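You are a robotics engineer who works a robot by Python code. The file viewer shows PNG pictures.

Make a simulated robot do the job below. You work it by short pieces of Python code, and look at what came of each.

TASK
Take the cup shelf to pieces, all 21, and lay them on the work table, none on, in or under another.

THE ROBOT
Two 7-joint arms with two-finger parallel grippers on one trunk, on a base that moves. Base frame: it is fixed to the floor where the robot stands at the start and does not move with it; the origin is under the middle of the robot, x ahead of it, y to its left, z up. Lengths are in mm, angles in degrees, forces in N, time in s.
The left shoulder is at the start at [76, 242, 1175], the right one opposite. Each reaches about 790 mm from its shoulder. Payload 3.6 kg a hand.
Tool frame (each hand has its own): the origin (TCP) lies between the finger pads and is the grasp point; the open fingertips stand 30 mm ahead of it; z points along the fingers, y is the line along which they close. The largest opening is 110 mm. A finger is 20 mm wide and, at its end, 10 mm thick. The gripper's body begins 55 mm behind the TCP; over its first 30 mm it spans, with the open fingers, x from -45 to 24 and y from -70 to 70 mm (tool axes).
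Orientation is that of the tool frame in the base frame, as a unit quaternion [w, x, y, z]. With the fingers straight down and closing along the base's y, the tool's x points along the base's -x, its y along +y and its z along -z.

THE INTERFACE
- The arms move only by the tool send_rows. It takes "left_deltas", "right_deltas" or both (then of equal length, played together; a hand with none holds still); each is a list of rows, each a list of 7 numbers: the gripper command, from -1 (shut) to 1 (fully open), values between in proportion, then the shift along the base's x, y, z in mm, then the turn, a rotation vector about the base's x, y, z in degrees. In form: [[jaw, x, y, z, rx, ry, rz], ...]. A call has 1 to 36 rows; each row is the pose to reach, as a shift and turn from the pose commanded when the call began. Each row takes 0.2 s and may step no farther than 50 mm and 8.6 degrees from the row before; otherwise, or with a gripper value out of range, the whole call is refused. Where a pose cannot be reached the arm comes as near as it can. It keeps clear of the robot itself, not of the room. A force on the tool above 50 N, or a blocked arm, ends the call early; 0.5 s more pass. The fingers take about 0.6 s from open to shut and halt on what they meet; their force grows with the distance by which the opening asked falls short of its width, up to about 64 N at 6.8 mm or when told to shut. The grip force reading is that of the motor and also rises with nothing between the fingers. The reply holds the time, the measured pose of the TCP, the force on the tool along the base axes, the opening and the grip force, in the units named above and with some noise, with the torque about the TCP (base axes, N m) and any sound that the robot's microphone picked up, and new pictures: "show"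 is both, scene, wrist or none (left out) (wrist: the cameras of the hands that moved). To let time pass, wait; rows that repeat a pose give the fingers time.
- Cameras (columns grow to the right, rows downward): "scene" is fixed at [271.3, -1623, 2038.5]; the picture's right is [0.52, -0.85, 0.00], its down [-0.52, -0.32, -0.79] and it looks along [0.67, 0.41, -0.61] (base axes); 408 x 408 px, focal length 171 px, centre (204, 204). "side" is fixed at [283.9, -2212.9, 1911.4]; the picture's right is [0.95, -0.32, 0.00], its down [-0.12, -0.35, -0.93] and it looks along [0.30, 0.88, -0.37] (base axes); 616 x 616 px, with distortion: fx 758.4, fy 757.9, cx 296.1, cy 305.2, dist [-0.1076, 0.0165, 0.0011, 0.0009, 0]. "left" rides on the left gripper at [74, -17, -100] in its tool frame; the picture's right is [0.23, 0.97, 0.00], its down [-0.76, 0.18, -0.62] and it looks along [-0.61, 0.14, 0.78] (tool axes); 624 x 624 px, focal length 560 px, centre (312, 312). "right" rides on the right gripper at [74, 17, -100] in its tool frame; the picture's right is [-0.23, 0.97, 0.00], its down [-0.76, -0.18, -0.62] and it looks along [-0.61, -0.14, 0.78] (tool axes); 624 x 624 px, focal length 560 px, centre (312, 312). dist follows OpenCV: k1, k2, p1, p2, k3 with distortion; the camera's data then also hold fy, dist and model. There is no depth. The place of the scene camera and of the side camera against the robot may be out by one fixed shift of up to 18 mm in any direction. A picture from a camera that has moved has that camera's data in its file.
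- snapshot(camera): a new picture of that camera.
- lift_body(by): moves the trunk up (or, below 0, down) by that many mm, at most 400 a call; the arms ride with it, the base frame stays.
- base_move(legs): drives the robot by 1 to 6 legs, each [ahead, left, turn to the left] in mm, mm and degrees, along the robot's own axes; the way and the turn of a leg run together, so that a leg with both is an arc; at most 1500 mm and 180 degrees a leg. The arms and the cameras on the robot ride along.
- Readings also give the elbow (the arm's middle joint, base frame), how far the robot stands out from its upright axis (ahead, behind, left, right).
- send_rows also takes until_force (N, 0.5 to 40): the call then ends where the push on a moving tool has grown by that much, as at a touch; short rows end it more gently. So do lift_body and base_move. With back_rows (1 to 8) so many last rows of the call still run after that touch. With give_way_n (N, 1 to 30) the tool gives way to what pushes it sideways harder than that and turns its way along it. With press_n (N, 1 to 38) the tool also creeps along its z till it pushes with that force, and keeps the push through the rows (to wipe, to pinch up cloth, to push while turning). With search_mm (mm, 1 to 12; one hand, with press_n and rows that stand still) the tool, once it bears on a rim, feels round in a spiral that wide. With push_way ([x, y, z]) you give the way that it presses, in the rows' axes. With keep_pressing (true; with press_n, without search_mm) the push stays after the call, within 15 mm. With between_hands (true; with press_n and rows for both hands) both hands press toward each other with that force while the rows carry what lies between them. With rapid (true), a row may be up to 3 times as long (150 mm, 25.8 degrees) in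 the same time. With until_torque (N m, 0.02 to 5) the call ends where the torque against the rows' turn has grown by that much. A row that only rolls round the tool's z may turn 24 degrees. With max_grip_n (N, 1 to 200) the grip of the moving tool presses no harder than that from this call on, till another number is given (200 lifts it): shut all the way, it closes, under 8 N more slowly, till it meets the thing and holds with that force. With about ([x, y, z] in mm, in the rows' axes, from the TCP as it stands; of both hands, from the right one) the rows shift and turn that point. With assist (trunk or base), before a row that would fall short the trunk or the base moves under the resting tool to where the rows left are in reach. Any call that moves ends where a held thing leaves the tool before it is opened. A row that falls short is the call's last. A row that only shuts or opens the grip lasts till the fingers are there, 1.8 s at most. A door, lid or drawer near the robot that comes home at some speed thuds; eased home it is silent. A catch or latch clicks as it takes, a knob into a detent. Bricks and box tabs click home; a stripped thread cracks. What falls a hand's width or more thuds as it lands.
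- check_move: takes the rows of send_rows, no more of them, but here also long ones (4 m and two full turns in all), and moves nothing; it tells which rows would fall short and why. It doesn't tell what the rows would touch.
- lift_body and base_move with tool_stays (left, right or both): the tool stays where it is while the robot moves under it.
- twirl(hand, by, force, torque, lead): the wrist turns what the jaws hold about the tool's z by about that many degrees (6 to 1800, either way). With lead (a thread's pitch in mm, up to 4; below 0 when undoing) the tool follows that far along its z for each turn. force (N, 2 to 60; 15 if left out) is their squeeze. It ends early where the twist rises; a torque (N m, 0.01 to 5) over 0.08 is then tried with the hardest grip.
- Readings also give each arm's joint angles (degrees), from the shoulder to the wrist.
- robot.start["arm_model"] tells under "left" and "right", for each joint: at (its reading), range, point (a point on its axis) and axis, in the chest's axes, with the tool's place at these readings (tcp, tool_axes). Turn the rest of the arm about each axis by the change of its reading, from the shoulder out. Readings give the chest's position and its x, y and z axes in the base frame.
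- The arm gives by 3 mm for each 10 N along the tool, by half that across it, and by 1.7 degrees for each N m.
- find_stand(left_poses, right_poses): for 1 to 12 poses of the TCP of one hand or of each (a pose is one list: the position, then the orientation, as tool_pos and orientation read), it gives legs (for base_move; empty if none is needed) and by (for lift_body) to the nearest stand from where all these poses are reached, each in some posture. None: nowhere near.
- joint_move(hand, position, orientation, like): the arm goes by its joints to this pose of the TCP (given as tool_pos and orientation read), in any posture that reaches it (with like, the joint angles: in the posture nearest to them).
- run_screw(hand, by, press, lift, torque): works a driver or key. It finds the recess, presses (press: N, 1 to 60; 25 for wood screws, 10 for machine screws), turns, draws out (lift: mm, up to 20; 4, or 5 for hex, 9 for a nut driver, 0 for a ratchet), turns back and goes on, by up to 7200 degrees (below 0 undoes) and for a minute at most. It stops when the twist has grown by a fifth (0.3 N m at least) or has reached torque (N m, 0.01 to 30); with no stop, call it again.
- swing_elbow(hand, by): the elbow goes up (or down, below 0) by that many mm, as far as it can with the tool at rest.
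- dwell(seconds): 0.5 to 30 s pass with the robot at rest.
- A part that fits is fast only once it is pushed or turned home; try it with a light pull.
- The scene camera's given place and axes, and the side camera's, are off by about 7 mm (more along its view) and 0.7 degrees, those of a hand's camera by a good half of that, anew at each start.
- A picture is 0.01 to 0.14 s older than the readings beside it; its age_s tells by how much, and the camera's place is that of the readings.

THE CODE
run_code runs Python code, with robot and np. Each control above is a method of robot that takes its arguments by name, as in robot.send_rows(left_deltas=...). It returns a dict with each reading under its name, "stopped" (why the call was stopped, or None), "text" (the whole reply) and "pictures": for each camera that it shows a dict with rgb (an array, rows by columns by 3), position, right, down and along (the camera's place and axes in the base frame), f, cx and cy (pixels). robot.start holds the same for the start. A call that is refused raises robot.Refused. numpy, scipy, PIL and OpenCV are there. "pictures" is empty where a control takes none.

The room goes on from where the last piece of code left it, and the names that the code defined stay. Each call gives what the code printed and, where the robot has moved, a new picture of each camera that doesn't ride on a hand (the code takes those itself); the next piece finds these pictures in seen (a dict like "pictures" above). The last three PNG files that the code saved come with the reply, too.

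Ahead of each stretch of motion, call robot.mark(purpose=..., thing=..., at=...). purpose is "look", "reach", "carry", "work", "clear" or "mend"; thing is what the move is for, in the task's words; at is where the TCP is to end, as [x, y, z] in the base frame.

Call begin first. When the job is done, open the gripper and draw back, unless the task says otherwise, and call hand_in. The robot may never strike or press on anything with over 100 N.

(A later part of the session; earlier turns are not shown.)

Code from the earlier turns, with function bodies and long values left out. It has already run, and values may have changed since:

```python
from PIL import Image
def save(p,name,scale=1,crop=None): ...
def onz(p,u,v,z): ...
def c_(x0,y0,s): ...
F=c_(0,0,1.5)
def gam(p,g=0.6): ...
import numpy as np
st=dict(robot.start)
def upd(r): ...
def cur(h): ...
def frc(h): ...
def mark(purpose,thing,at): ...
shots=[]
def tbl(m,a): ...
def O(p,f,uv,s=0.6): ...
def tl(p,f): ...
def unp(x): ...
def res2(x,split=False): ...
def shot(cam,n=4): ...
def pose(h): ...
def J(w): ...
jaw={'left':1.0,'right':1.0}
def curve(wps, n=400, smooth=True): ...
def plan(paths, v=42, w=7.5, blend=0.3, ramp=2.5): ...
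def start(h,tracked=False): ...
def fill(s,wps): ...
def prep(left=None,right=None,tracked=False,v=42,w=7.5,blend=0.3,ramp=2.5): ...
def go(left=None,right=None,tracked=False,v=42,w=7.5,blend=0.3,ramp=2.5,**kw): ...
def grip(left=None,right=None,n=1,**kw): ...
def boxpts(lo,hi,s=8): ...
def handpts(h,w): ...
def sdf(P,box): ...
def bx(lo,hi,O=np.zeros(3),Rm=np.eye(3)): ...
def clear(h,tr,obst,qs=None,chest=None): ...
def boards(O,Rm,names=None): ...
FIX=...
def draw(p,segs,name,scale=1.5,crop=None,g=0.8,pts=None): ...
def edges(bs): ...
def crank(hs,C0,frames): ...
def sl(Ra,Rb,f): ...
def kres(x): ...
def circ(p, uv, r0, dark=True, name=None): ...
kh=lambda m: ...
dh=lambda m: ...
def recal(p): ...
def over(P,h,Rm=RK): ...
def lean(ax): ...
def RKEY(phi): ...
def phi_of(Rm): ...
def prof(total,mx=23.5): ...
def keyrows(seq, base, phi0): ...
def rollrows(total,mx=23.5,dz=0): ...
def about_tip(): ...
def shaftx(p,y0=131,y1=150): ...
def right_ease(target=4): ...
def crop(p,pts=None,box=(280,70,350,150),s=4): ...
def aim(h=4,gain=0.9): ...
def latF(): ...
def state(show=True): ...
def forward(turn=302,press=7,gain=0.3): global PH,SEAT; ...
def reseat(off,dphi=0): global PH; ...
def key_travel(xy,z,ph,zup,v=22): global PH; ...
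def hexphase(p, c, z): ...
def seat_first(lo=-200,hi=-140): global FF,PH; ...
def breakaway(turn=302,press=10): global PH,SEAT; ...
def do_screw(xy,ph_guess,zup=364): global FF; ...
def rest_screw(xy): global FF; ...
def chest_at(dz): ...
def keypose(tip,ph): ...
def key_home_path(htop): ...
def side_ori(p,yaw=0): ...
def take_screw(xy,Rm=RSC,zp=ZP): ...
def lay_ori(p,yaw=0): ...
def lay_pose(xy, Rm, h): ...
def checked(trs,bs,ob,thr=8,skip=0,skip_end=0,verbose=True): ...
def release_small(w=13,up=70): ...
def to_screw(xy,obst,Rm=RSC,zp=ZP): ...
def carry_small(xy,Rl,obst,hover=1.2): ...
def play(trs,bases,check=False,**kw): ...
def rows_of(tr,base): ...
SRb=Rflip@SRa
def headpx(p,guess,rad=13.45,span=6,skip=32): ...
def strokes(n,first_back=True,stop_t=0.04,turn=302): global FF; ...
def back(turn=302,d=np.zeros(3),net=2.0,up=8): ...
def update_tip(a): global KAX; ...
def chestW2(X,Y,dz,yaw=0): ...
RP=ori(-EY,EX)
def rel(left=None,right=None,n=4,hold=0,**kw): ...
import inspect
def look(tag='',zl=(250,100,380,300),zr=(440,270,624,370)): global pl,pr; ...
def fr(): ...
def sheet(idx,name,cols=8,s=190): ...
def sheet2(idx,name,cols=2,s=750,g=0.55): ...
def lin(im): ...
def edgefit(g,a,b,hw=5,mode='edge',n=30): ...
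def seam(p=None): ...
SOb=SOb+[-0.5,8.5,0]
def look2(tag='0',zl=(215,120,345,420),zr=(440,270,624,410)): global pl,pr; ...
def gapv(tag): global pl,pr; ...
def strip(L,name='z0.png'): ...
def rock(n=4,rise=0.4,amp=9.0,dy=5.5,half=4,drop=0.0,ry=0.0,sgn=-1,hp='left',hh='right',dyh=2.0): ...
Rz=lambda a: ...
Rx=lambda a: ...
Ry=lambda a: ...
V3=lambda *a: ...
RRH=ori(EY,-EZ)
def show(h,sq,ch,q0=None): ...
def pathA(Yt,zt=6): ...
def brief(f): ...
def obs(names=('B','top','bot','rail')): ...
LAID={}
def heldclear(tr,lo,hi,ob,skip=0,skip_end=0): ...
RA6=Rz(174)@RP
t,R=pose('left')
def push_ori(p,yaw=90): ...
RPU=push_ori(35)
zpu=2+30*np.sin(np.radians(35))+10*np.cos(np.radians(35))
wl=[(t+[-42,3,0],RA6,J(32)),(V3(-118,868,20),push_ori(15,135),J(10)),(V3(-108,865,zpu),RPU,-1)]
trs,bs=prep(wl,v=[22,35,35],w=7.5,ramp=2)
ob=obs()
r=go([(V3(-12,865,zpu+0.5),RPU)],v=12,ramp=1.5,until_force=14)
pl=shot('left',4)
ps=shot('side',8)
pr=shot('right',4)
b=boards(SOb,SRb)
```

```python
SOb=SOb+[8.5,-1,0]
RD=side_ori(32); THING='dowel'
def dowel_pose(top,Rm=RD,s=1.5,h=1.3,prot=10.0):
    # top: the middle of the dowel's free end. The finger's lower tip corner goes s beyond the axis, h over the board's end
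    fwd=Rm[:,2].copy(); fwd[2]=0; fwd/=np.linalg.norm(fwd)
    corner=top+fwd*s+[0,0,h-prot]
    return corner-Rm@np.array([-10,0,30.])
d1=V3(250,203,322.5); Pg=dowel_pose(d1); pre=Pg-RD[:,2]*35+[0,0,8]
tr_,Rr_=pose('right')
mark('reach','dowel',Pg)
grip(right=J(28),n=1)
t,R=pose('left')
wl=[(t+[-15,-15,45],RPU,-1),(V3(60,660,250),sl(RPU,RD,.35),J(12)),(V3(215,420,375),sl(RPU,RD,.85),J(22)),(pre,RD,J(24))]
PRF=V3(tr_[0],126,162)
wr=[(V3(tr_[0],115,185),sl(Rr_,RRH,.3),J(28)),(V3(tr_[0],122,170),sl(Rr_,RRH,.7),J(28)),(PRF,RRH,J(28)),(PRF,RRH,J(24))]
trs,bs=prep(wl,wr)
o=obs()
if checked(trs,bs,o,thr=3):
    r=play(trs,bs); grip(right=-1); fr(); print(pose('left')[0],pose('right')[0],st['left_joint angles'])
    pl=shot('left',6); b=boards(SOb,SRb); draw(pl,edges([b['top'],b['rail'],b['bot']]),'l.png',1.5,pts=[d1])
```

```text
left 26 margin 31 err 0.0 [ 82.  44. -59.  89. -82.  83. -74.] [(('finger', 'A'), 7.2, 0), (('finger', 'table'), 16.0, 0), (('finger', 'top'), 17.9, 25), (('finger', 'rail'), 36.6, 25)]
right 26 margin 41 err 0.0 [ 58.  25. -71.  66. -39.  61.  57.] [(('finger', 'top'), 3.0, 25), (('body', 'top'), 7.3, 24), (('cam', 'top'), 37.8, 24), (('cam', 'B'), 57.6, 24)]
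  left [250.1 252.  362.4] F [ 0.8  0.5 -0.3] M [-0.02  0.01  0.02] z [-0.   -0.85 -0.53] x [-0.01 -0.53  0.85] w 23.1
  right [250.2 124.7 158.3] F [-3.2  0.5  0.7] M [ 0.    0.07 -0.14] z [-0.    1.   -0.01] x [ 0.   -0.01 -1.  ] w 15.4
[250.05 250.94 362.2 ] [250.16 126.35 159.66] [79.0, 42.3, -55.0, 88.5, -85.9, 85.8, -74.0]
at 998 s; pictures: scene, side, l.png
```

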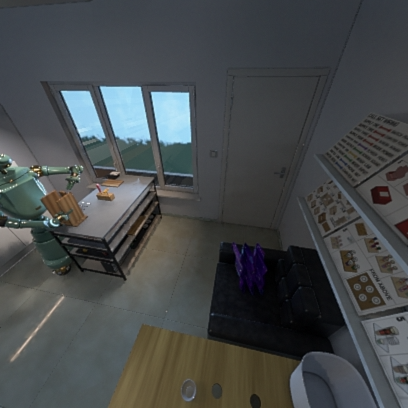

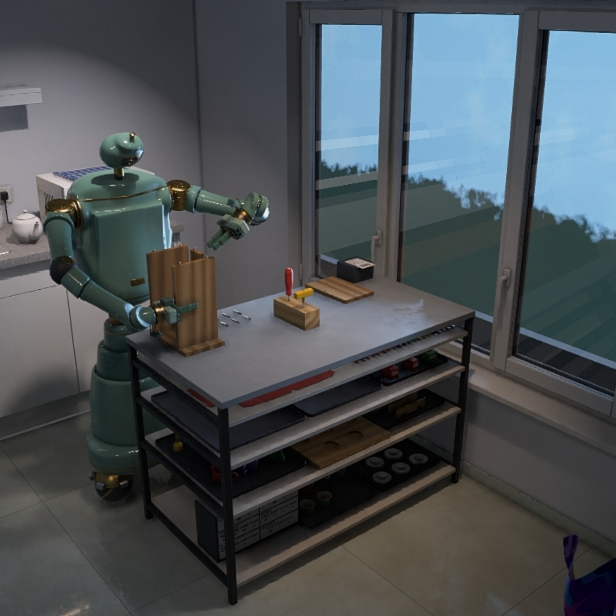

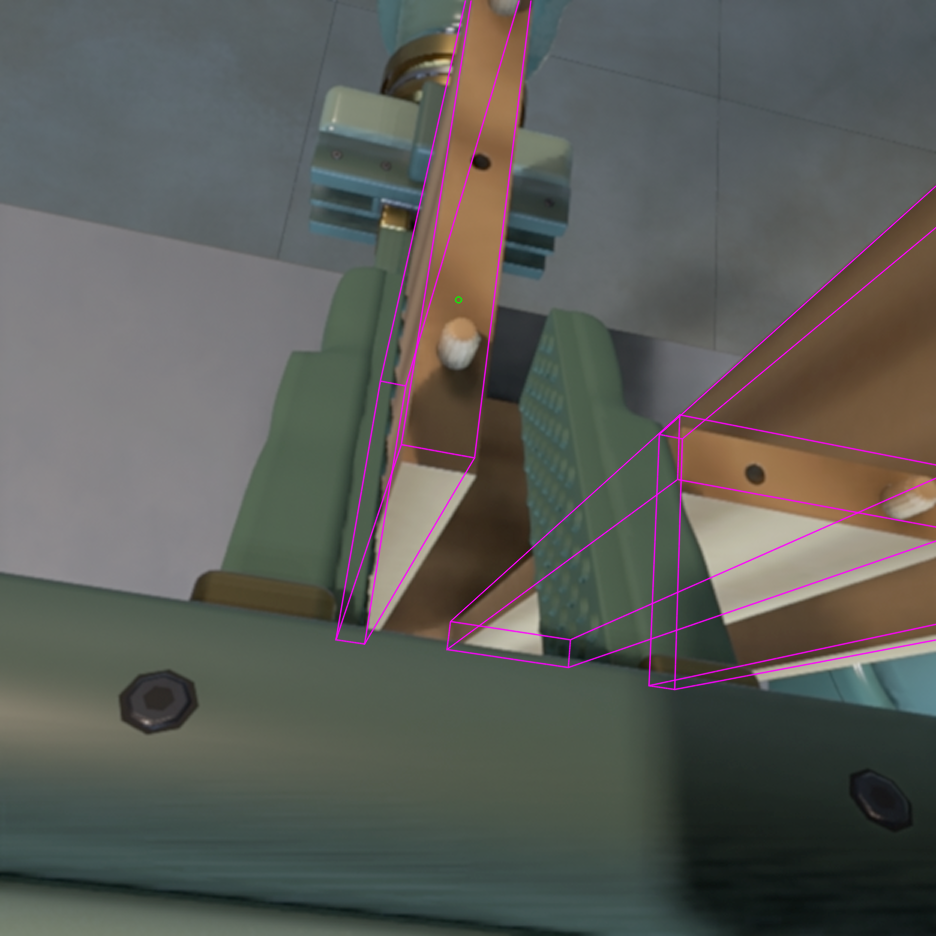

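```python
save(gam(pl,0.8),'a.png',8,(270,190,345,330))
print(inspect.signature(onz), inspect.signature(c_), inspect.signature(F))
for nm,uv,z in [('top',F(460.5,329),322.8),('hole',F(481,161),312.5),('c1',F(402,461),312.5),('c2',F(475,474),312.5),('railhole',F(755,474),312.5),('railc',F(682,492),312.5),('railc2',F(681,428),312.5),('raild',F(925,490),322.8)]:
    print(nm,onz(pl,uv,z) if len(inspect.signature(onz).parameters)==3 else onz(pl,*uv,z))
```

```text
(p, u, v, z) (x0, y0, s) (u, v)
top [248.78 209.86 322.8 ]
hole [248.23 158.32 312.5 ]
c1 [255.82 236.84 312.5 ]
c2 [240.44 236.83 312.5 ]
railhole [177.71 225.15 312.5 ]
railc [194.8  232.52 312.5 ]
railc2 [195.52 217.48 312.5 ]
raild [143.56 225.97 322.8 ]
at 998 s; pictures: a.png
```

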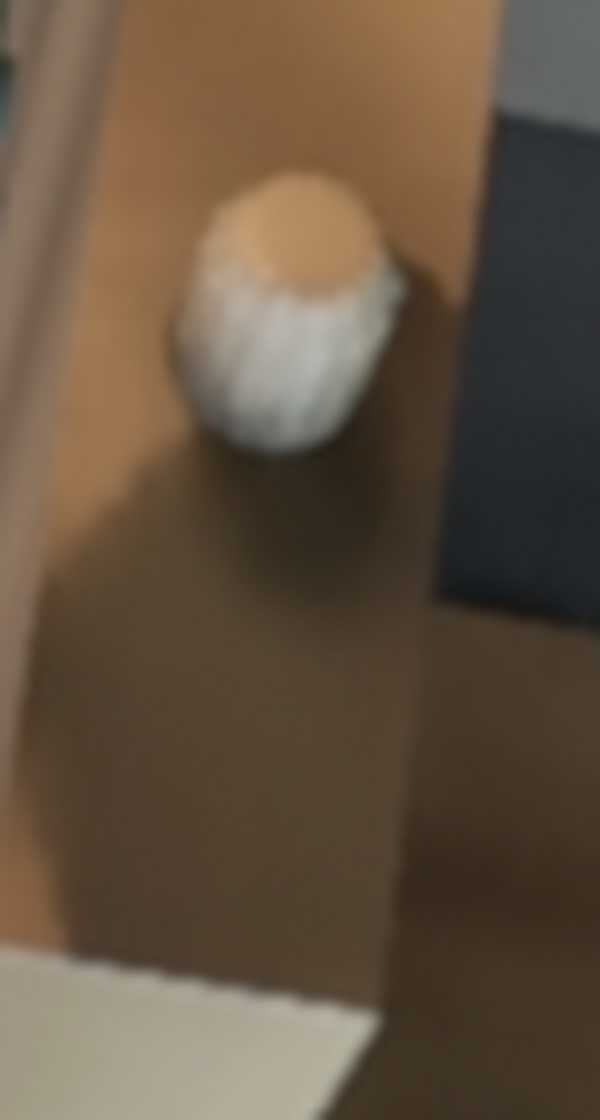

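```python
cz=lambda x0,y0,s,u,v:(x0+(u+.5)/s-.5,y0+(v+.5)/s-.5)
print(onz(pl,*cz(270,190,8,310,235),322.8),onz(pl,*cz(270,190,8,275,362),312.5))
d1=V3(248.6,209.8,322.8); Pg=dowel_pose(d1,prot=10.3,h=1.3)
def pinch(Pg,Rm=RD):
    mark('reach','dowel',Pg)
    go([(Pg-Rm[:,2]*10+[0,0,3],Rm,J(20)),(Pg,Rm,J(19))],v=[16,9],blend=0.15,ramp=1.5)
    t,R=pose('left'); print('at',t,'err',t-Pg,frc('left'))
    a=shot('left',4)
    grip(left=-1); fr()
    return a,shot('left',4)
a,b=pinch(Pg)
def pair(a,b,crop=(220,130,420,330),s=3.5,name='a.png',g=0.7):
    A=[Image.fromarray(gam(p,g)['rgb']).crop(crop) for p in(a,b)]; A=[x.resize((int(x.width*s),int(x.height*s)),Image.LANCZOS) for x in A]
    im=Image.new('RGB',(A[0].width*2,A[0].height)); im.paste(A[0],(0,0)); im.paste(A[1],(A[0].width,0)); im.save(name)
pair(a,b)
```

```text
[248.22 209.77 322.8 ] [247.7 210.  312.5]
at [249.02 228.11 340.34] err [ 0.42 -0.33  2.16] [0.32 0.31 0.1 ]
  left [250.  229.  338.4] F [-1.1  1.7 -1.1] M [ 0.07  0.02 -0.08] z [-0.01 -0.85 -0.53] x [-0.   -0.53  0.85] w 6.2
  right [250.9 124.8 158.4] F [-0.  -0.6  1.6] M [-0.52  0.29  0.28] z [-0.01  1.   -0.  ] x [-0. -0. -1.] w 15.4
at 1000 s; pictures: scene, side, a.png
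```

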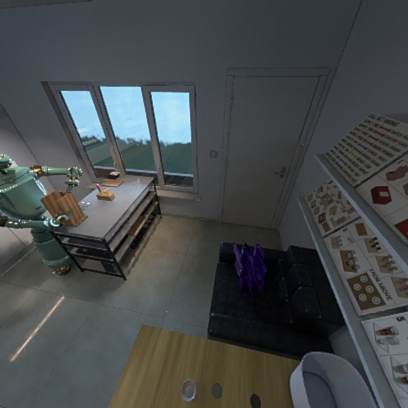

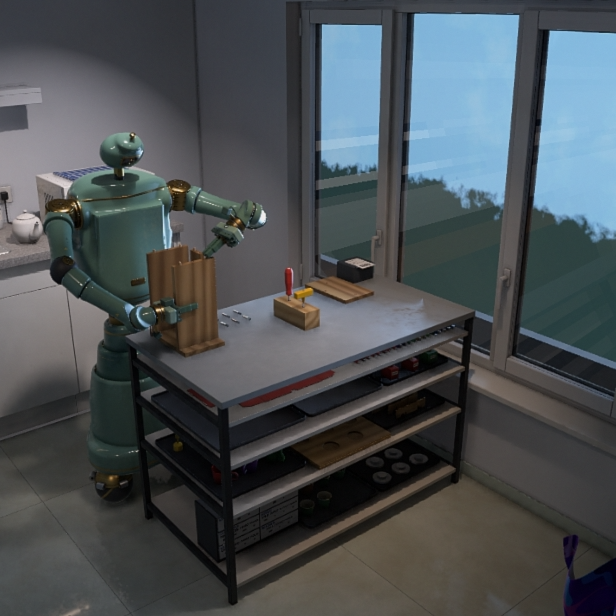

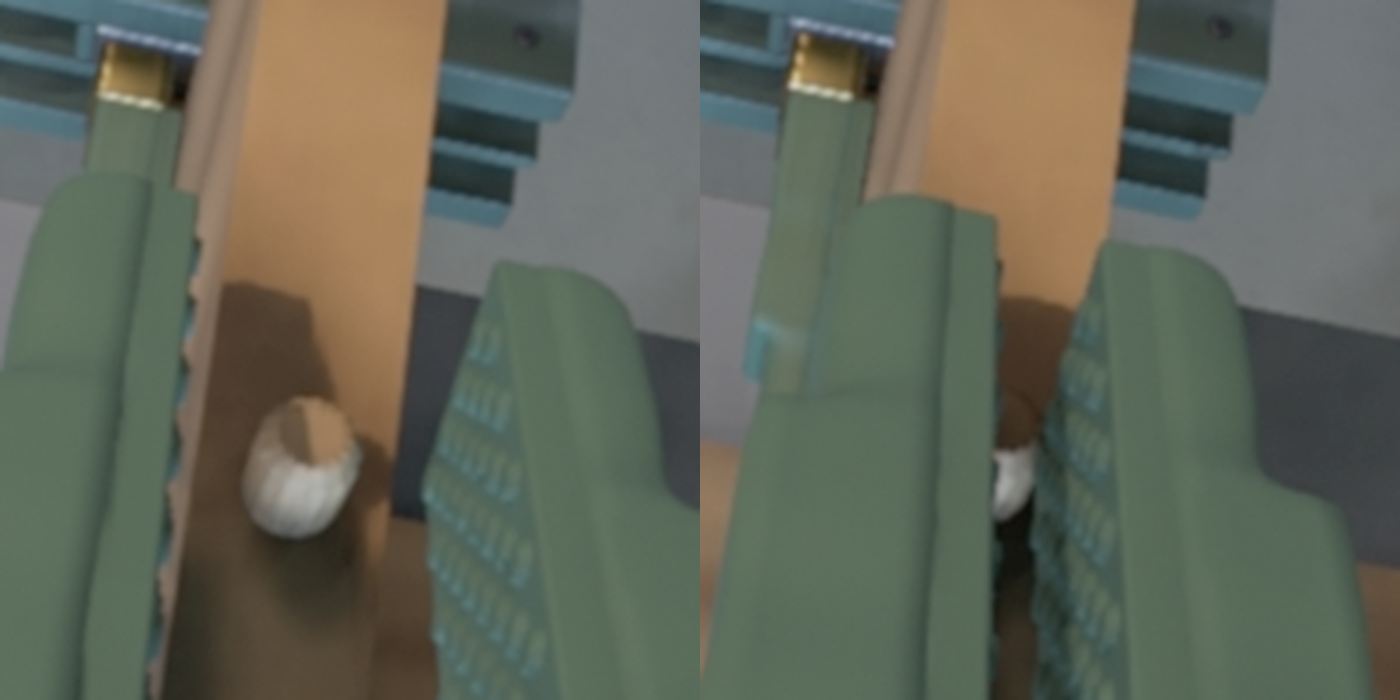

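```python
mark('work','dowel',Pg+[0,0,30])
r=rel(left=[0,0,6],right=[0,0,-6],n=4,hold=1); fr(); print(pose('left')[0])
r=rel(left=[0,0,5],n=3,hold=1); fr(); print(pose('left')[0])
pair(b,shot('left',4))
```

```text
['stops so far: 1, the hardest at 53 N']
  left [250.  227.9 343.9] F [ -1.7   0.1 -10.2] M [ 0.16  0.05 -0.01] z [-0.   -0.85 -0.53] x [-0.   -0.53  0.85] w 4.5
  right [250.  124.5 159.1] F [-1.9 -1.4 13.9] M [-0.17  0.18 -0.18] z [-0.  1. -0.] x [-0. -0. -1.] w 15.4
[249.21 226.78 343.17]
['stops so far: 1, the hardest at 53 N', 'stopped in row 3 (left hand): the held thing left the tool; the commanded pose is now the measured one']
  left [250.7 228.6 349. ] F [ 0.1 -0.4 -0.9] M [ 0.02 -0.01  0.01] z [ 0.   -0.85 -0.53] x [-0.   -0.53  0.85] w 0.0
  right [249.8 124.5 159. ] F [-1.9 -0.6  1.8] M [-0.42  0.15 -0.34] z [-0.01  1.   -0.  ] x [ 0. -0. -1.] w 15.4
[248.34 228.45 349.09]
at 1002 s; pictures: scene, side, a.png
```

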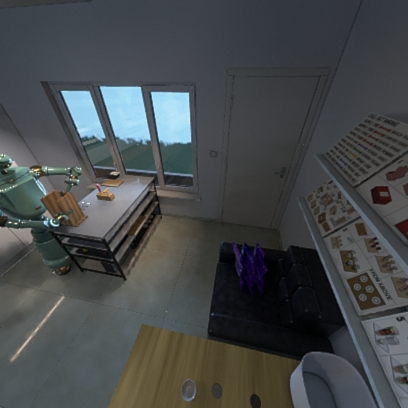

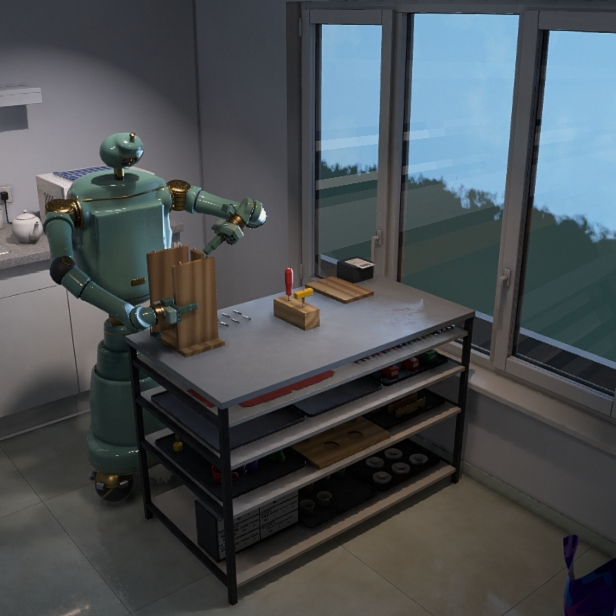

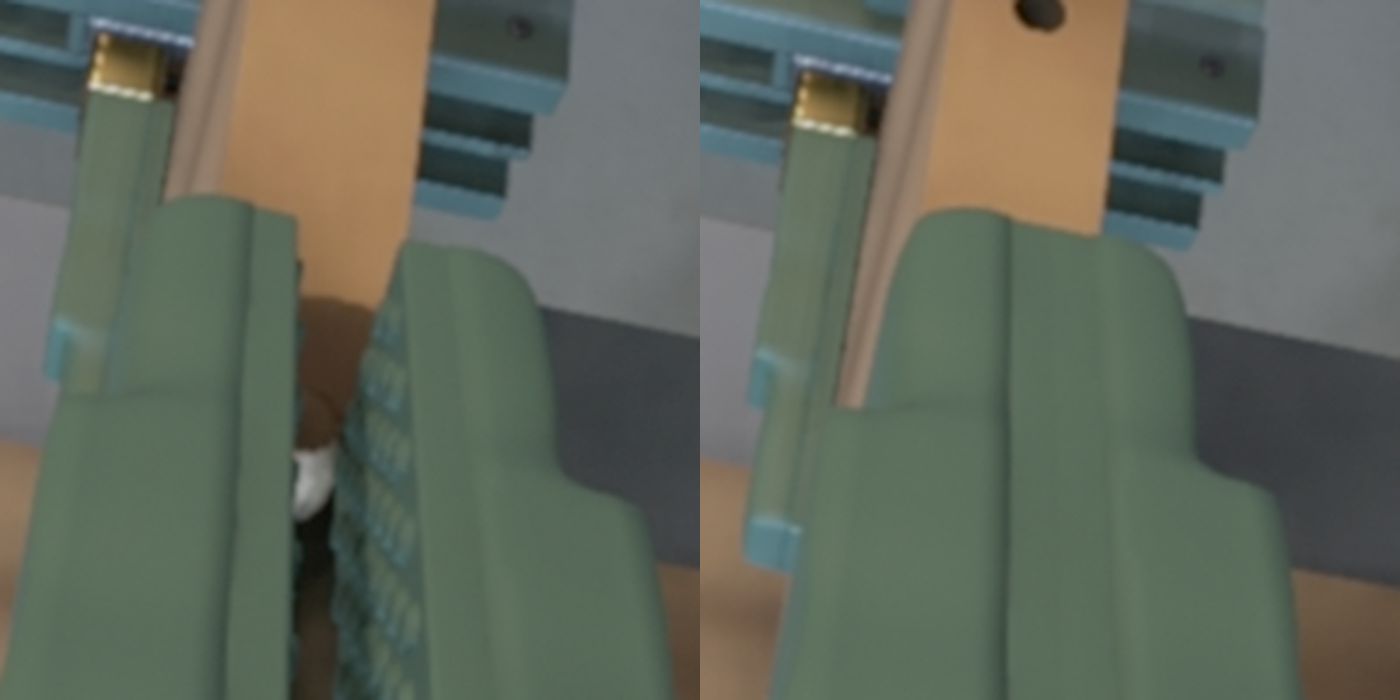

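```python
mark('mend','dowel',Pg)
grip(left=J(18),n=1); c=shot('left',6); pair(a,c); print(pose('left')[0],a['position'],c['position'])
ps=shot('side',10); draw(ps,[],'s.png',10,(165,225,245,285))
```

```text
[248.55 228.46 348.9 ] [265.63 272.73 452.83] [265.26 273.18 461.34]
at 1003 s; pictures: scene, side, a.png, s.png
```

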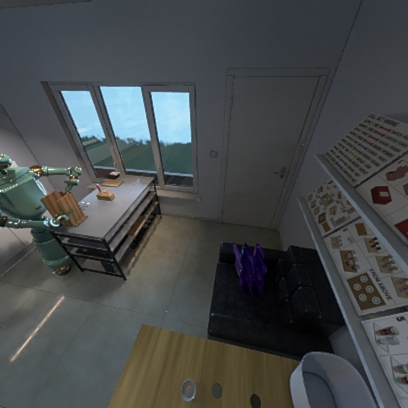

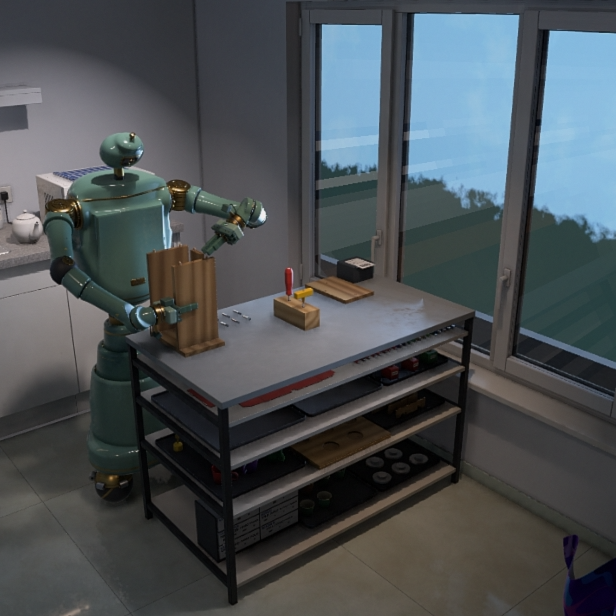

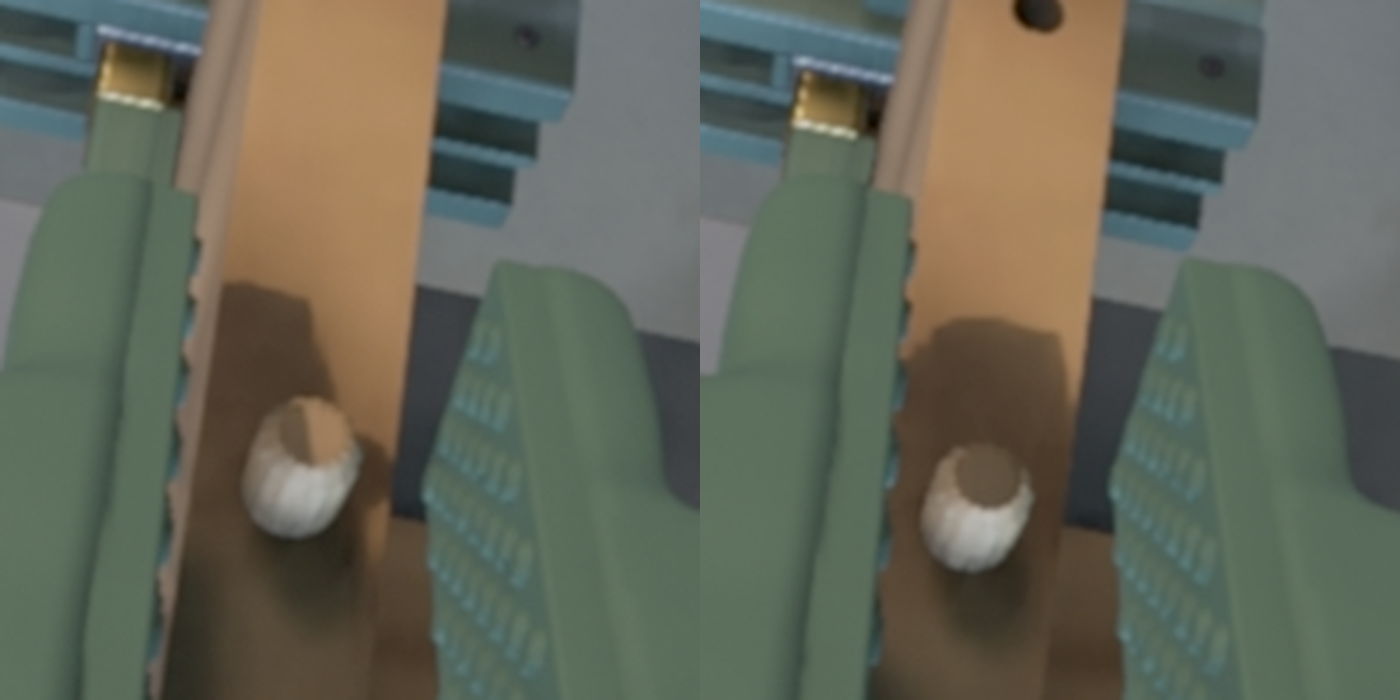

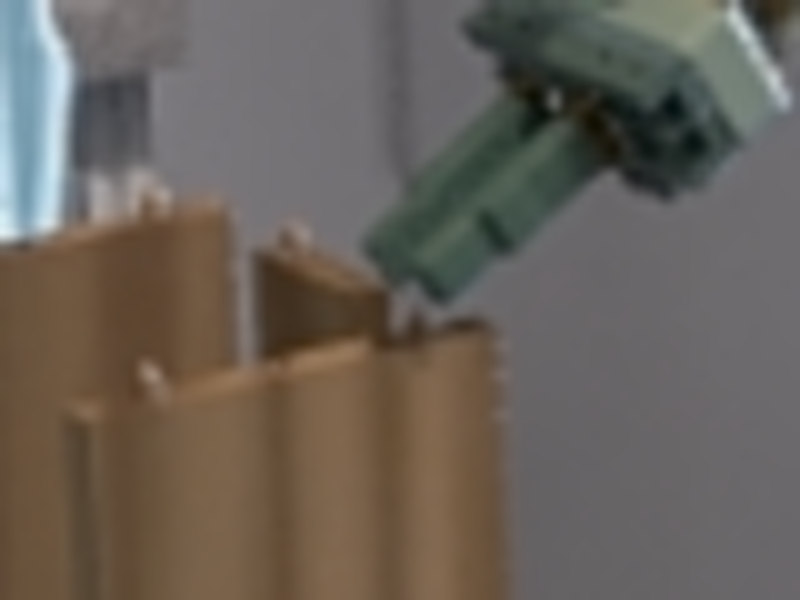

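```python
top=onz(c,*cz(220,130,3.5,988-700,474),322.3); print(top)
Pg=dowel_pose(V3(top[0],top[1],322.8),prot=10.3,h=0,s=1.0); print(Pg)
mark('mend','dowel',Pg)
r=go([(Pg+[0,0,6],RD,J(12.5)),(Pg+[0,0,-6],RD,J(12.5))],v=[4,2.5],ramp=1,blend=0.1,until_force=2.5); fr()
t,R=pose('left'); print(t,'corner',t+R@[-10,0,30],cur('left')[0])
a=shot('left',4); pair(c,a)
```

```text
[248.22 209.15 322.3 ]
[248.22 228.29 336.88]
STOP: stopped in row 8 (left hand): the force on the tool changed by as much as was asked; the commanded pose now lies on the row's line, as far along as the tool got
  left [250.5 228.5 334.4] F [ 0.9 -0.   2.3] M [-0.05 -0.02 -0.03] z [-0.   -0.85 -0.53] x [-0.   -0.53  0.85] w 12.8
  right [249.9 124.6 159. ] F [-1.4 -0.3  1.6] M [ 0.38 -0.02  0.17] z [-0.  1.  0.] x [ 0.  0. -1.] w 15.4
[249.23 228.4  334.71] corner [249.18 208.26 310.33] [250.46 228.47 334.43]
at 1005 s; pictures: scene, side, a.png
```

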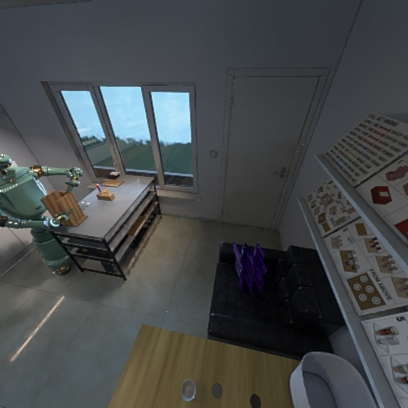

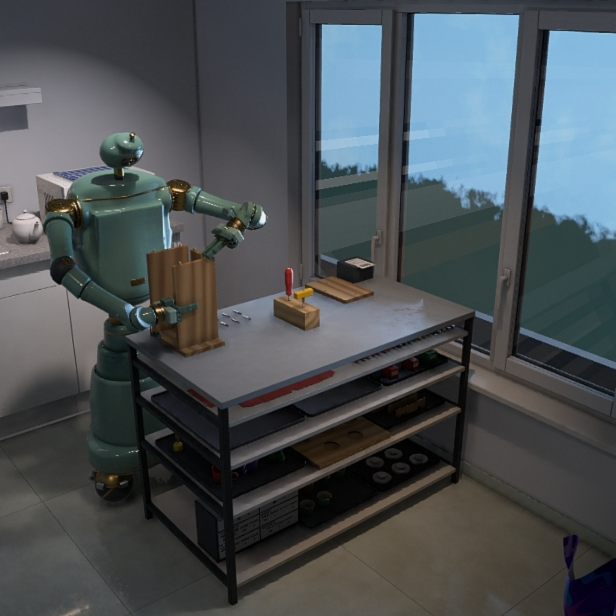

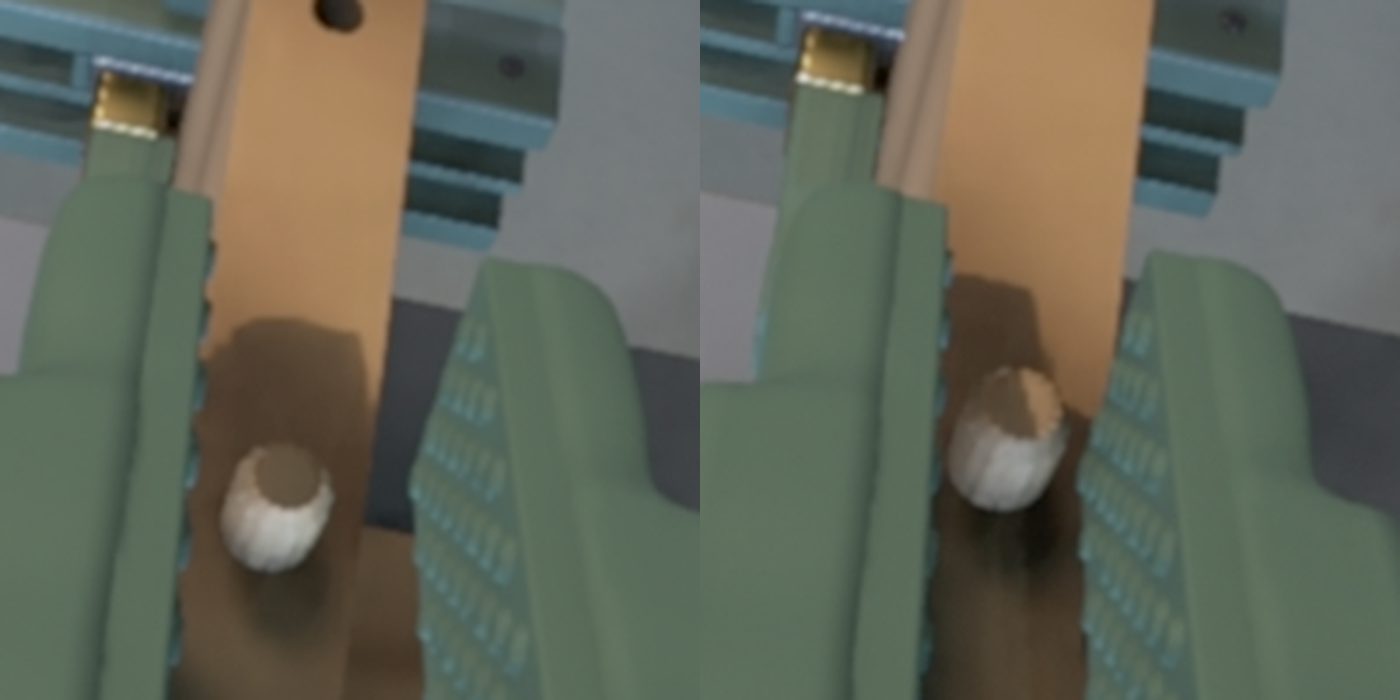

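```python
ZEND=310.6
rel(left=[-0.5,-1.0,0.6],n=1); grip(left=-1); fr(); b=shot('left',4)
mark('work','dowel',Pg+[0,0,30])
def pullrows(dz,dr,n=5,**kw):
    A=[[jaw['left'],0,0,float(dz*(i+1)/n),0,0,0] for i in range(n)]; Bq=[[jaw['right'],0,0,float(-dr*min(1,(i+1)/2)),0,0,0] for i in range(n)]
    r=upd(robot.send_rows(left_deltas=A,right_deltas=Bq,**kw))
    if r['stopped']: print('STOP',r['stopped'])
    return r
z0=pose('left')[0][2]
r=pullrows(13,7,4); fr(); print(pose('left')[0][2]-z0); pair(b,shot('left',4))
```

```text
['stops so far: 1, the hardest at 53 N']
  left [249.3 228.4 334.9] F [ 0.3 -0.4  1.1] M [ 0.   -0.02 -0.02] z [-0.   -0.85 -0.53] x [-0.   -0.53  0.85] w 6.1
  right [249.9 124.6 159. ] F [-1.4 -0.4  2.1] M [ 0.36 -0.02  0.26] z [-0.  1.  0.] x [ 0.  0. -1.] w 15.4
  left [250.1 226.6 343.5] F [  1.1  -0.6 -20.6] M [ 0.35 -0.05  0.01] z [-0.   -0.84 -0.54] x [-0.   -0.54  0.84] w 5.2
  right [250.1 126.9 158.9] F [-0.4 -0.6 18.8] M [0.03 0.01 0.37] z [-0.01  1.    0.01] x [ 0.    0.01 -1.  ] w 15.4
7.867425307448002
at 1007 s; pictures: scene, side, a.png
```

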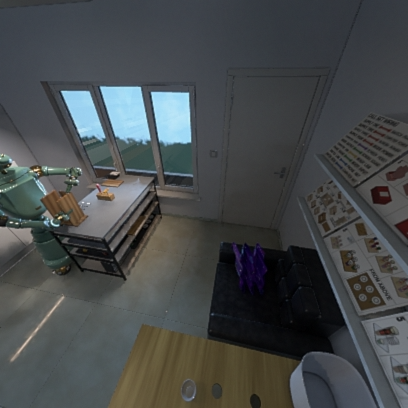

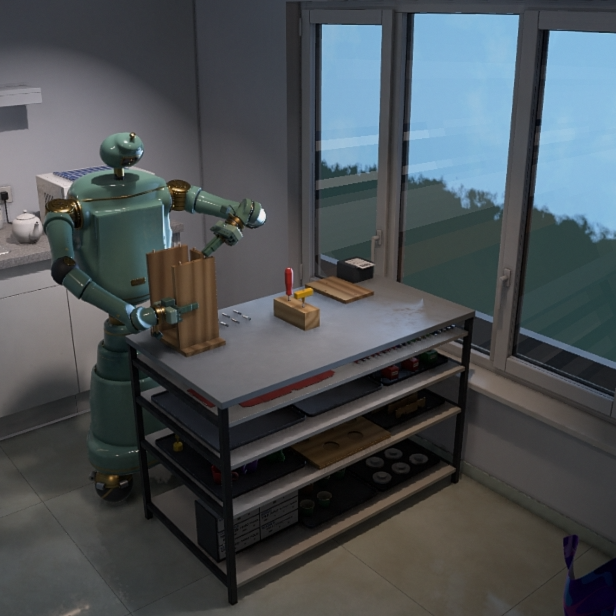

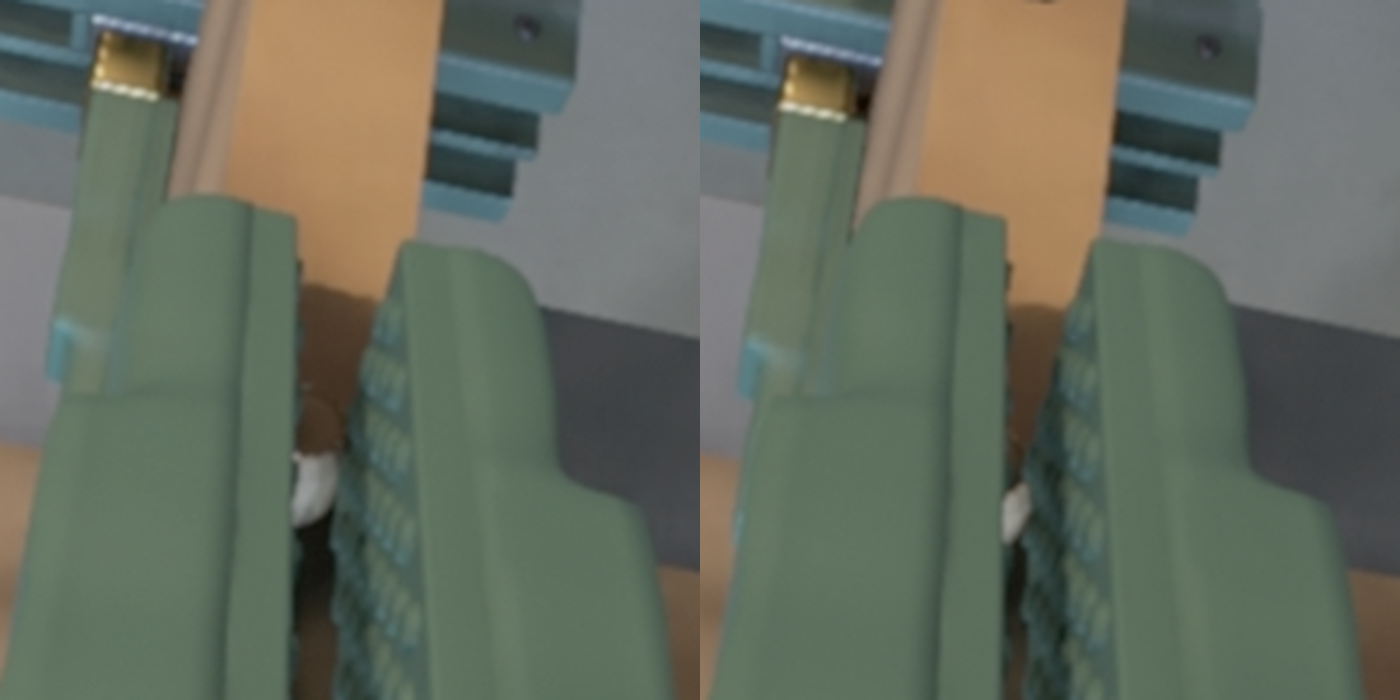

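```python
p1=shot('left',4)
r=upd(robot.dwell(seconds=0.5)); fr(); print(r['stopped'],pose('left')[0][2]-z0); pair(p1,shot('left',4))
```

```text
left [247.9 227.7 352.9] F [-0.4  0.8  0.2] M [-0.   -0.03  0.02] z [ 0.   -0.85 -0.53] x [-0.01 -0.53  0.85] w 0.3
  right [250.7 127.7 158.5] F [ 3.5  0.1 15.2] M [0.22 0.05 0.4 ] z [-0.01  1.    0.  ] x [ 0.  0. -1.] w 15.5
None 17.09422758791743
at 1008 s; pictures: scene, side, a.png
```

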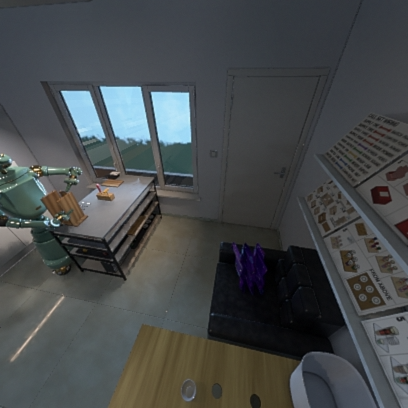

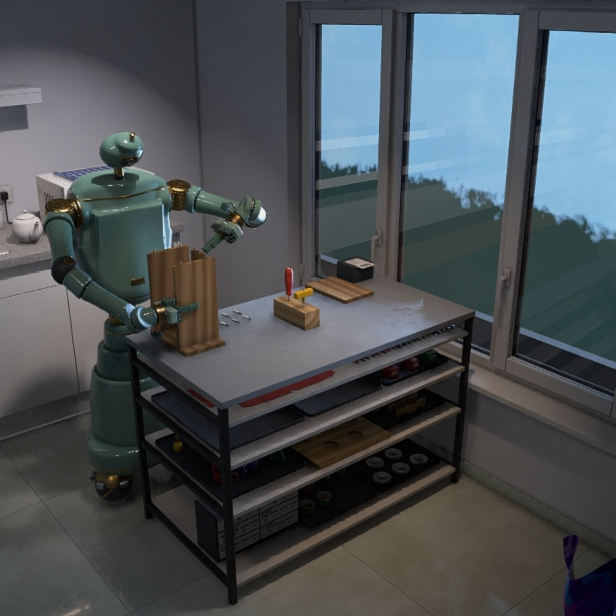

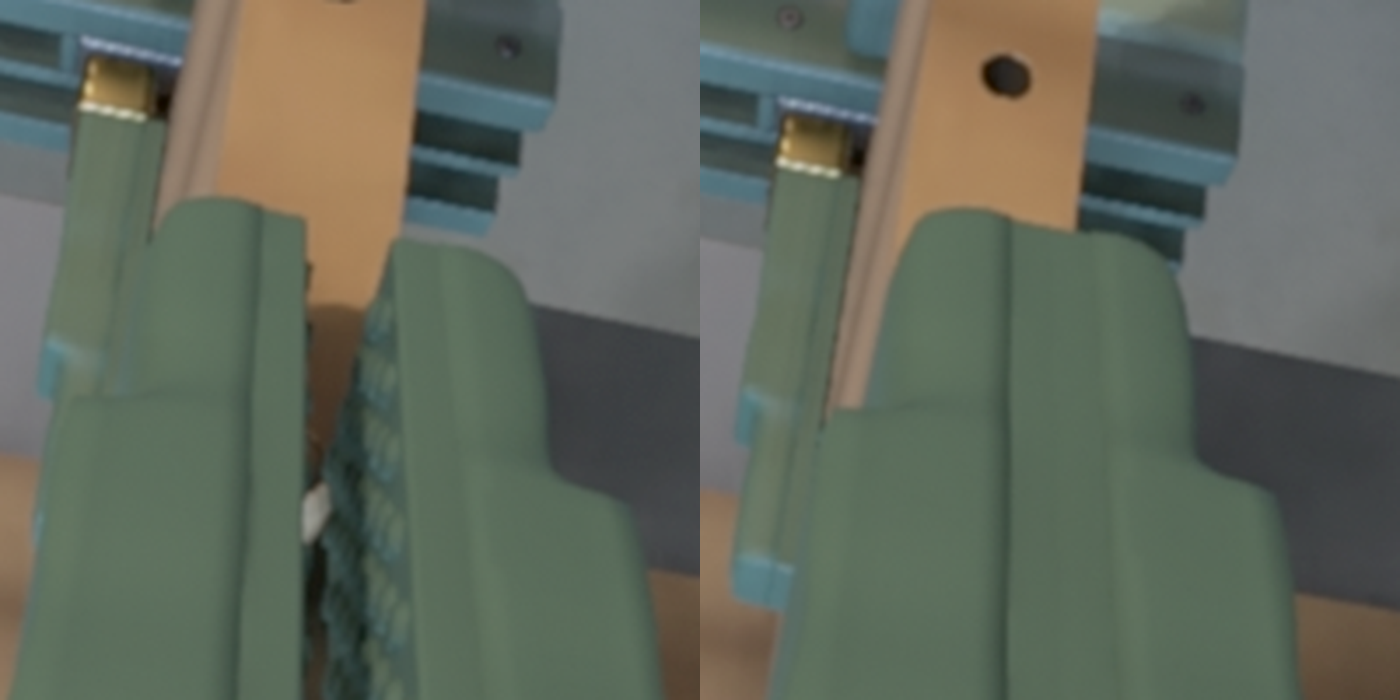

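```python
pair(shots[219],shots[220],crop=(230,100,430,330),s=3.5,name='a.png')
pair(b,shot('left',2),crop=(230,100,430,330),s=3.5,name='b.png')
pair(shots[1],shots[4],crop=(0,230,200,500),s=3.5,name='c.png')
```

```text
at 1008 s; pictures: a.png, b.png, c.png
```

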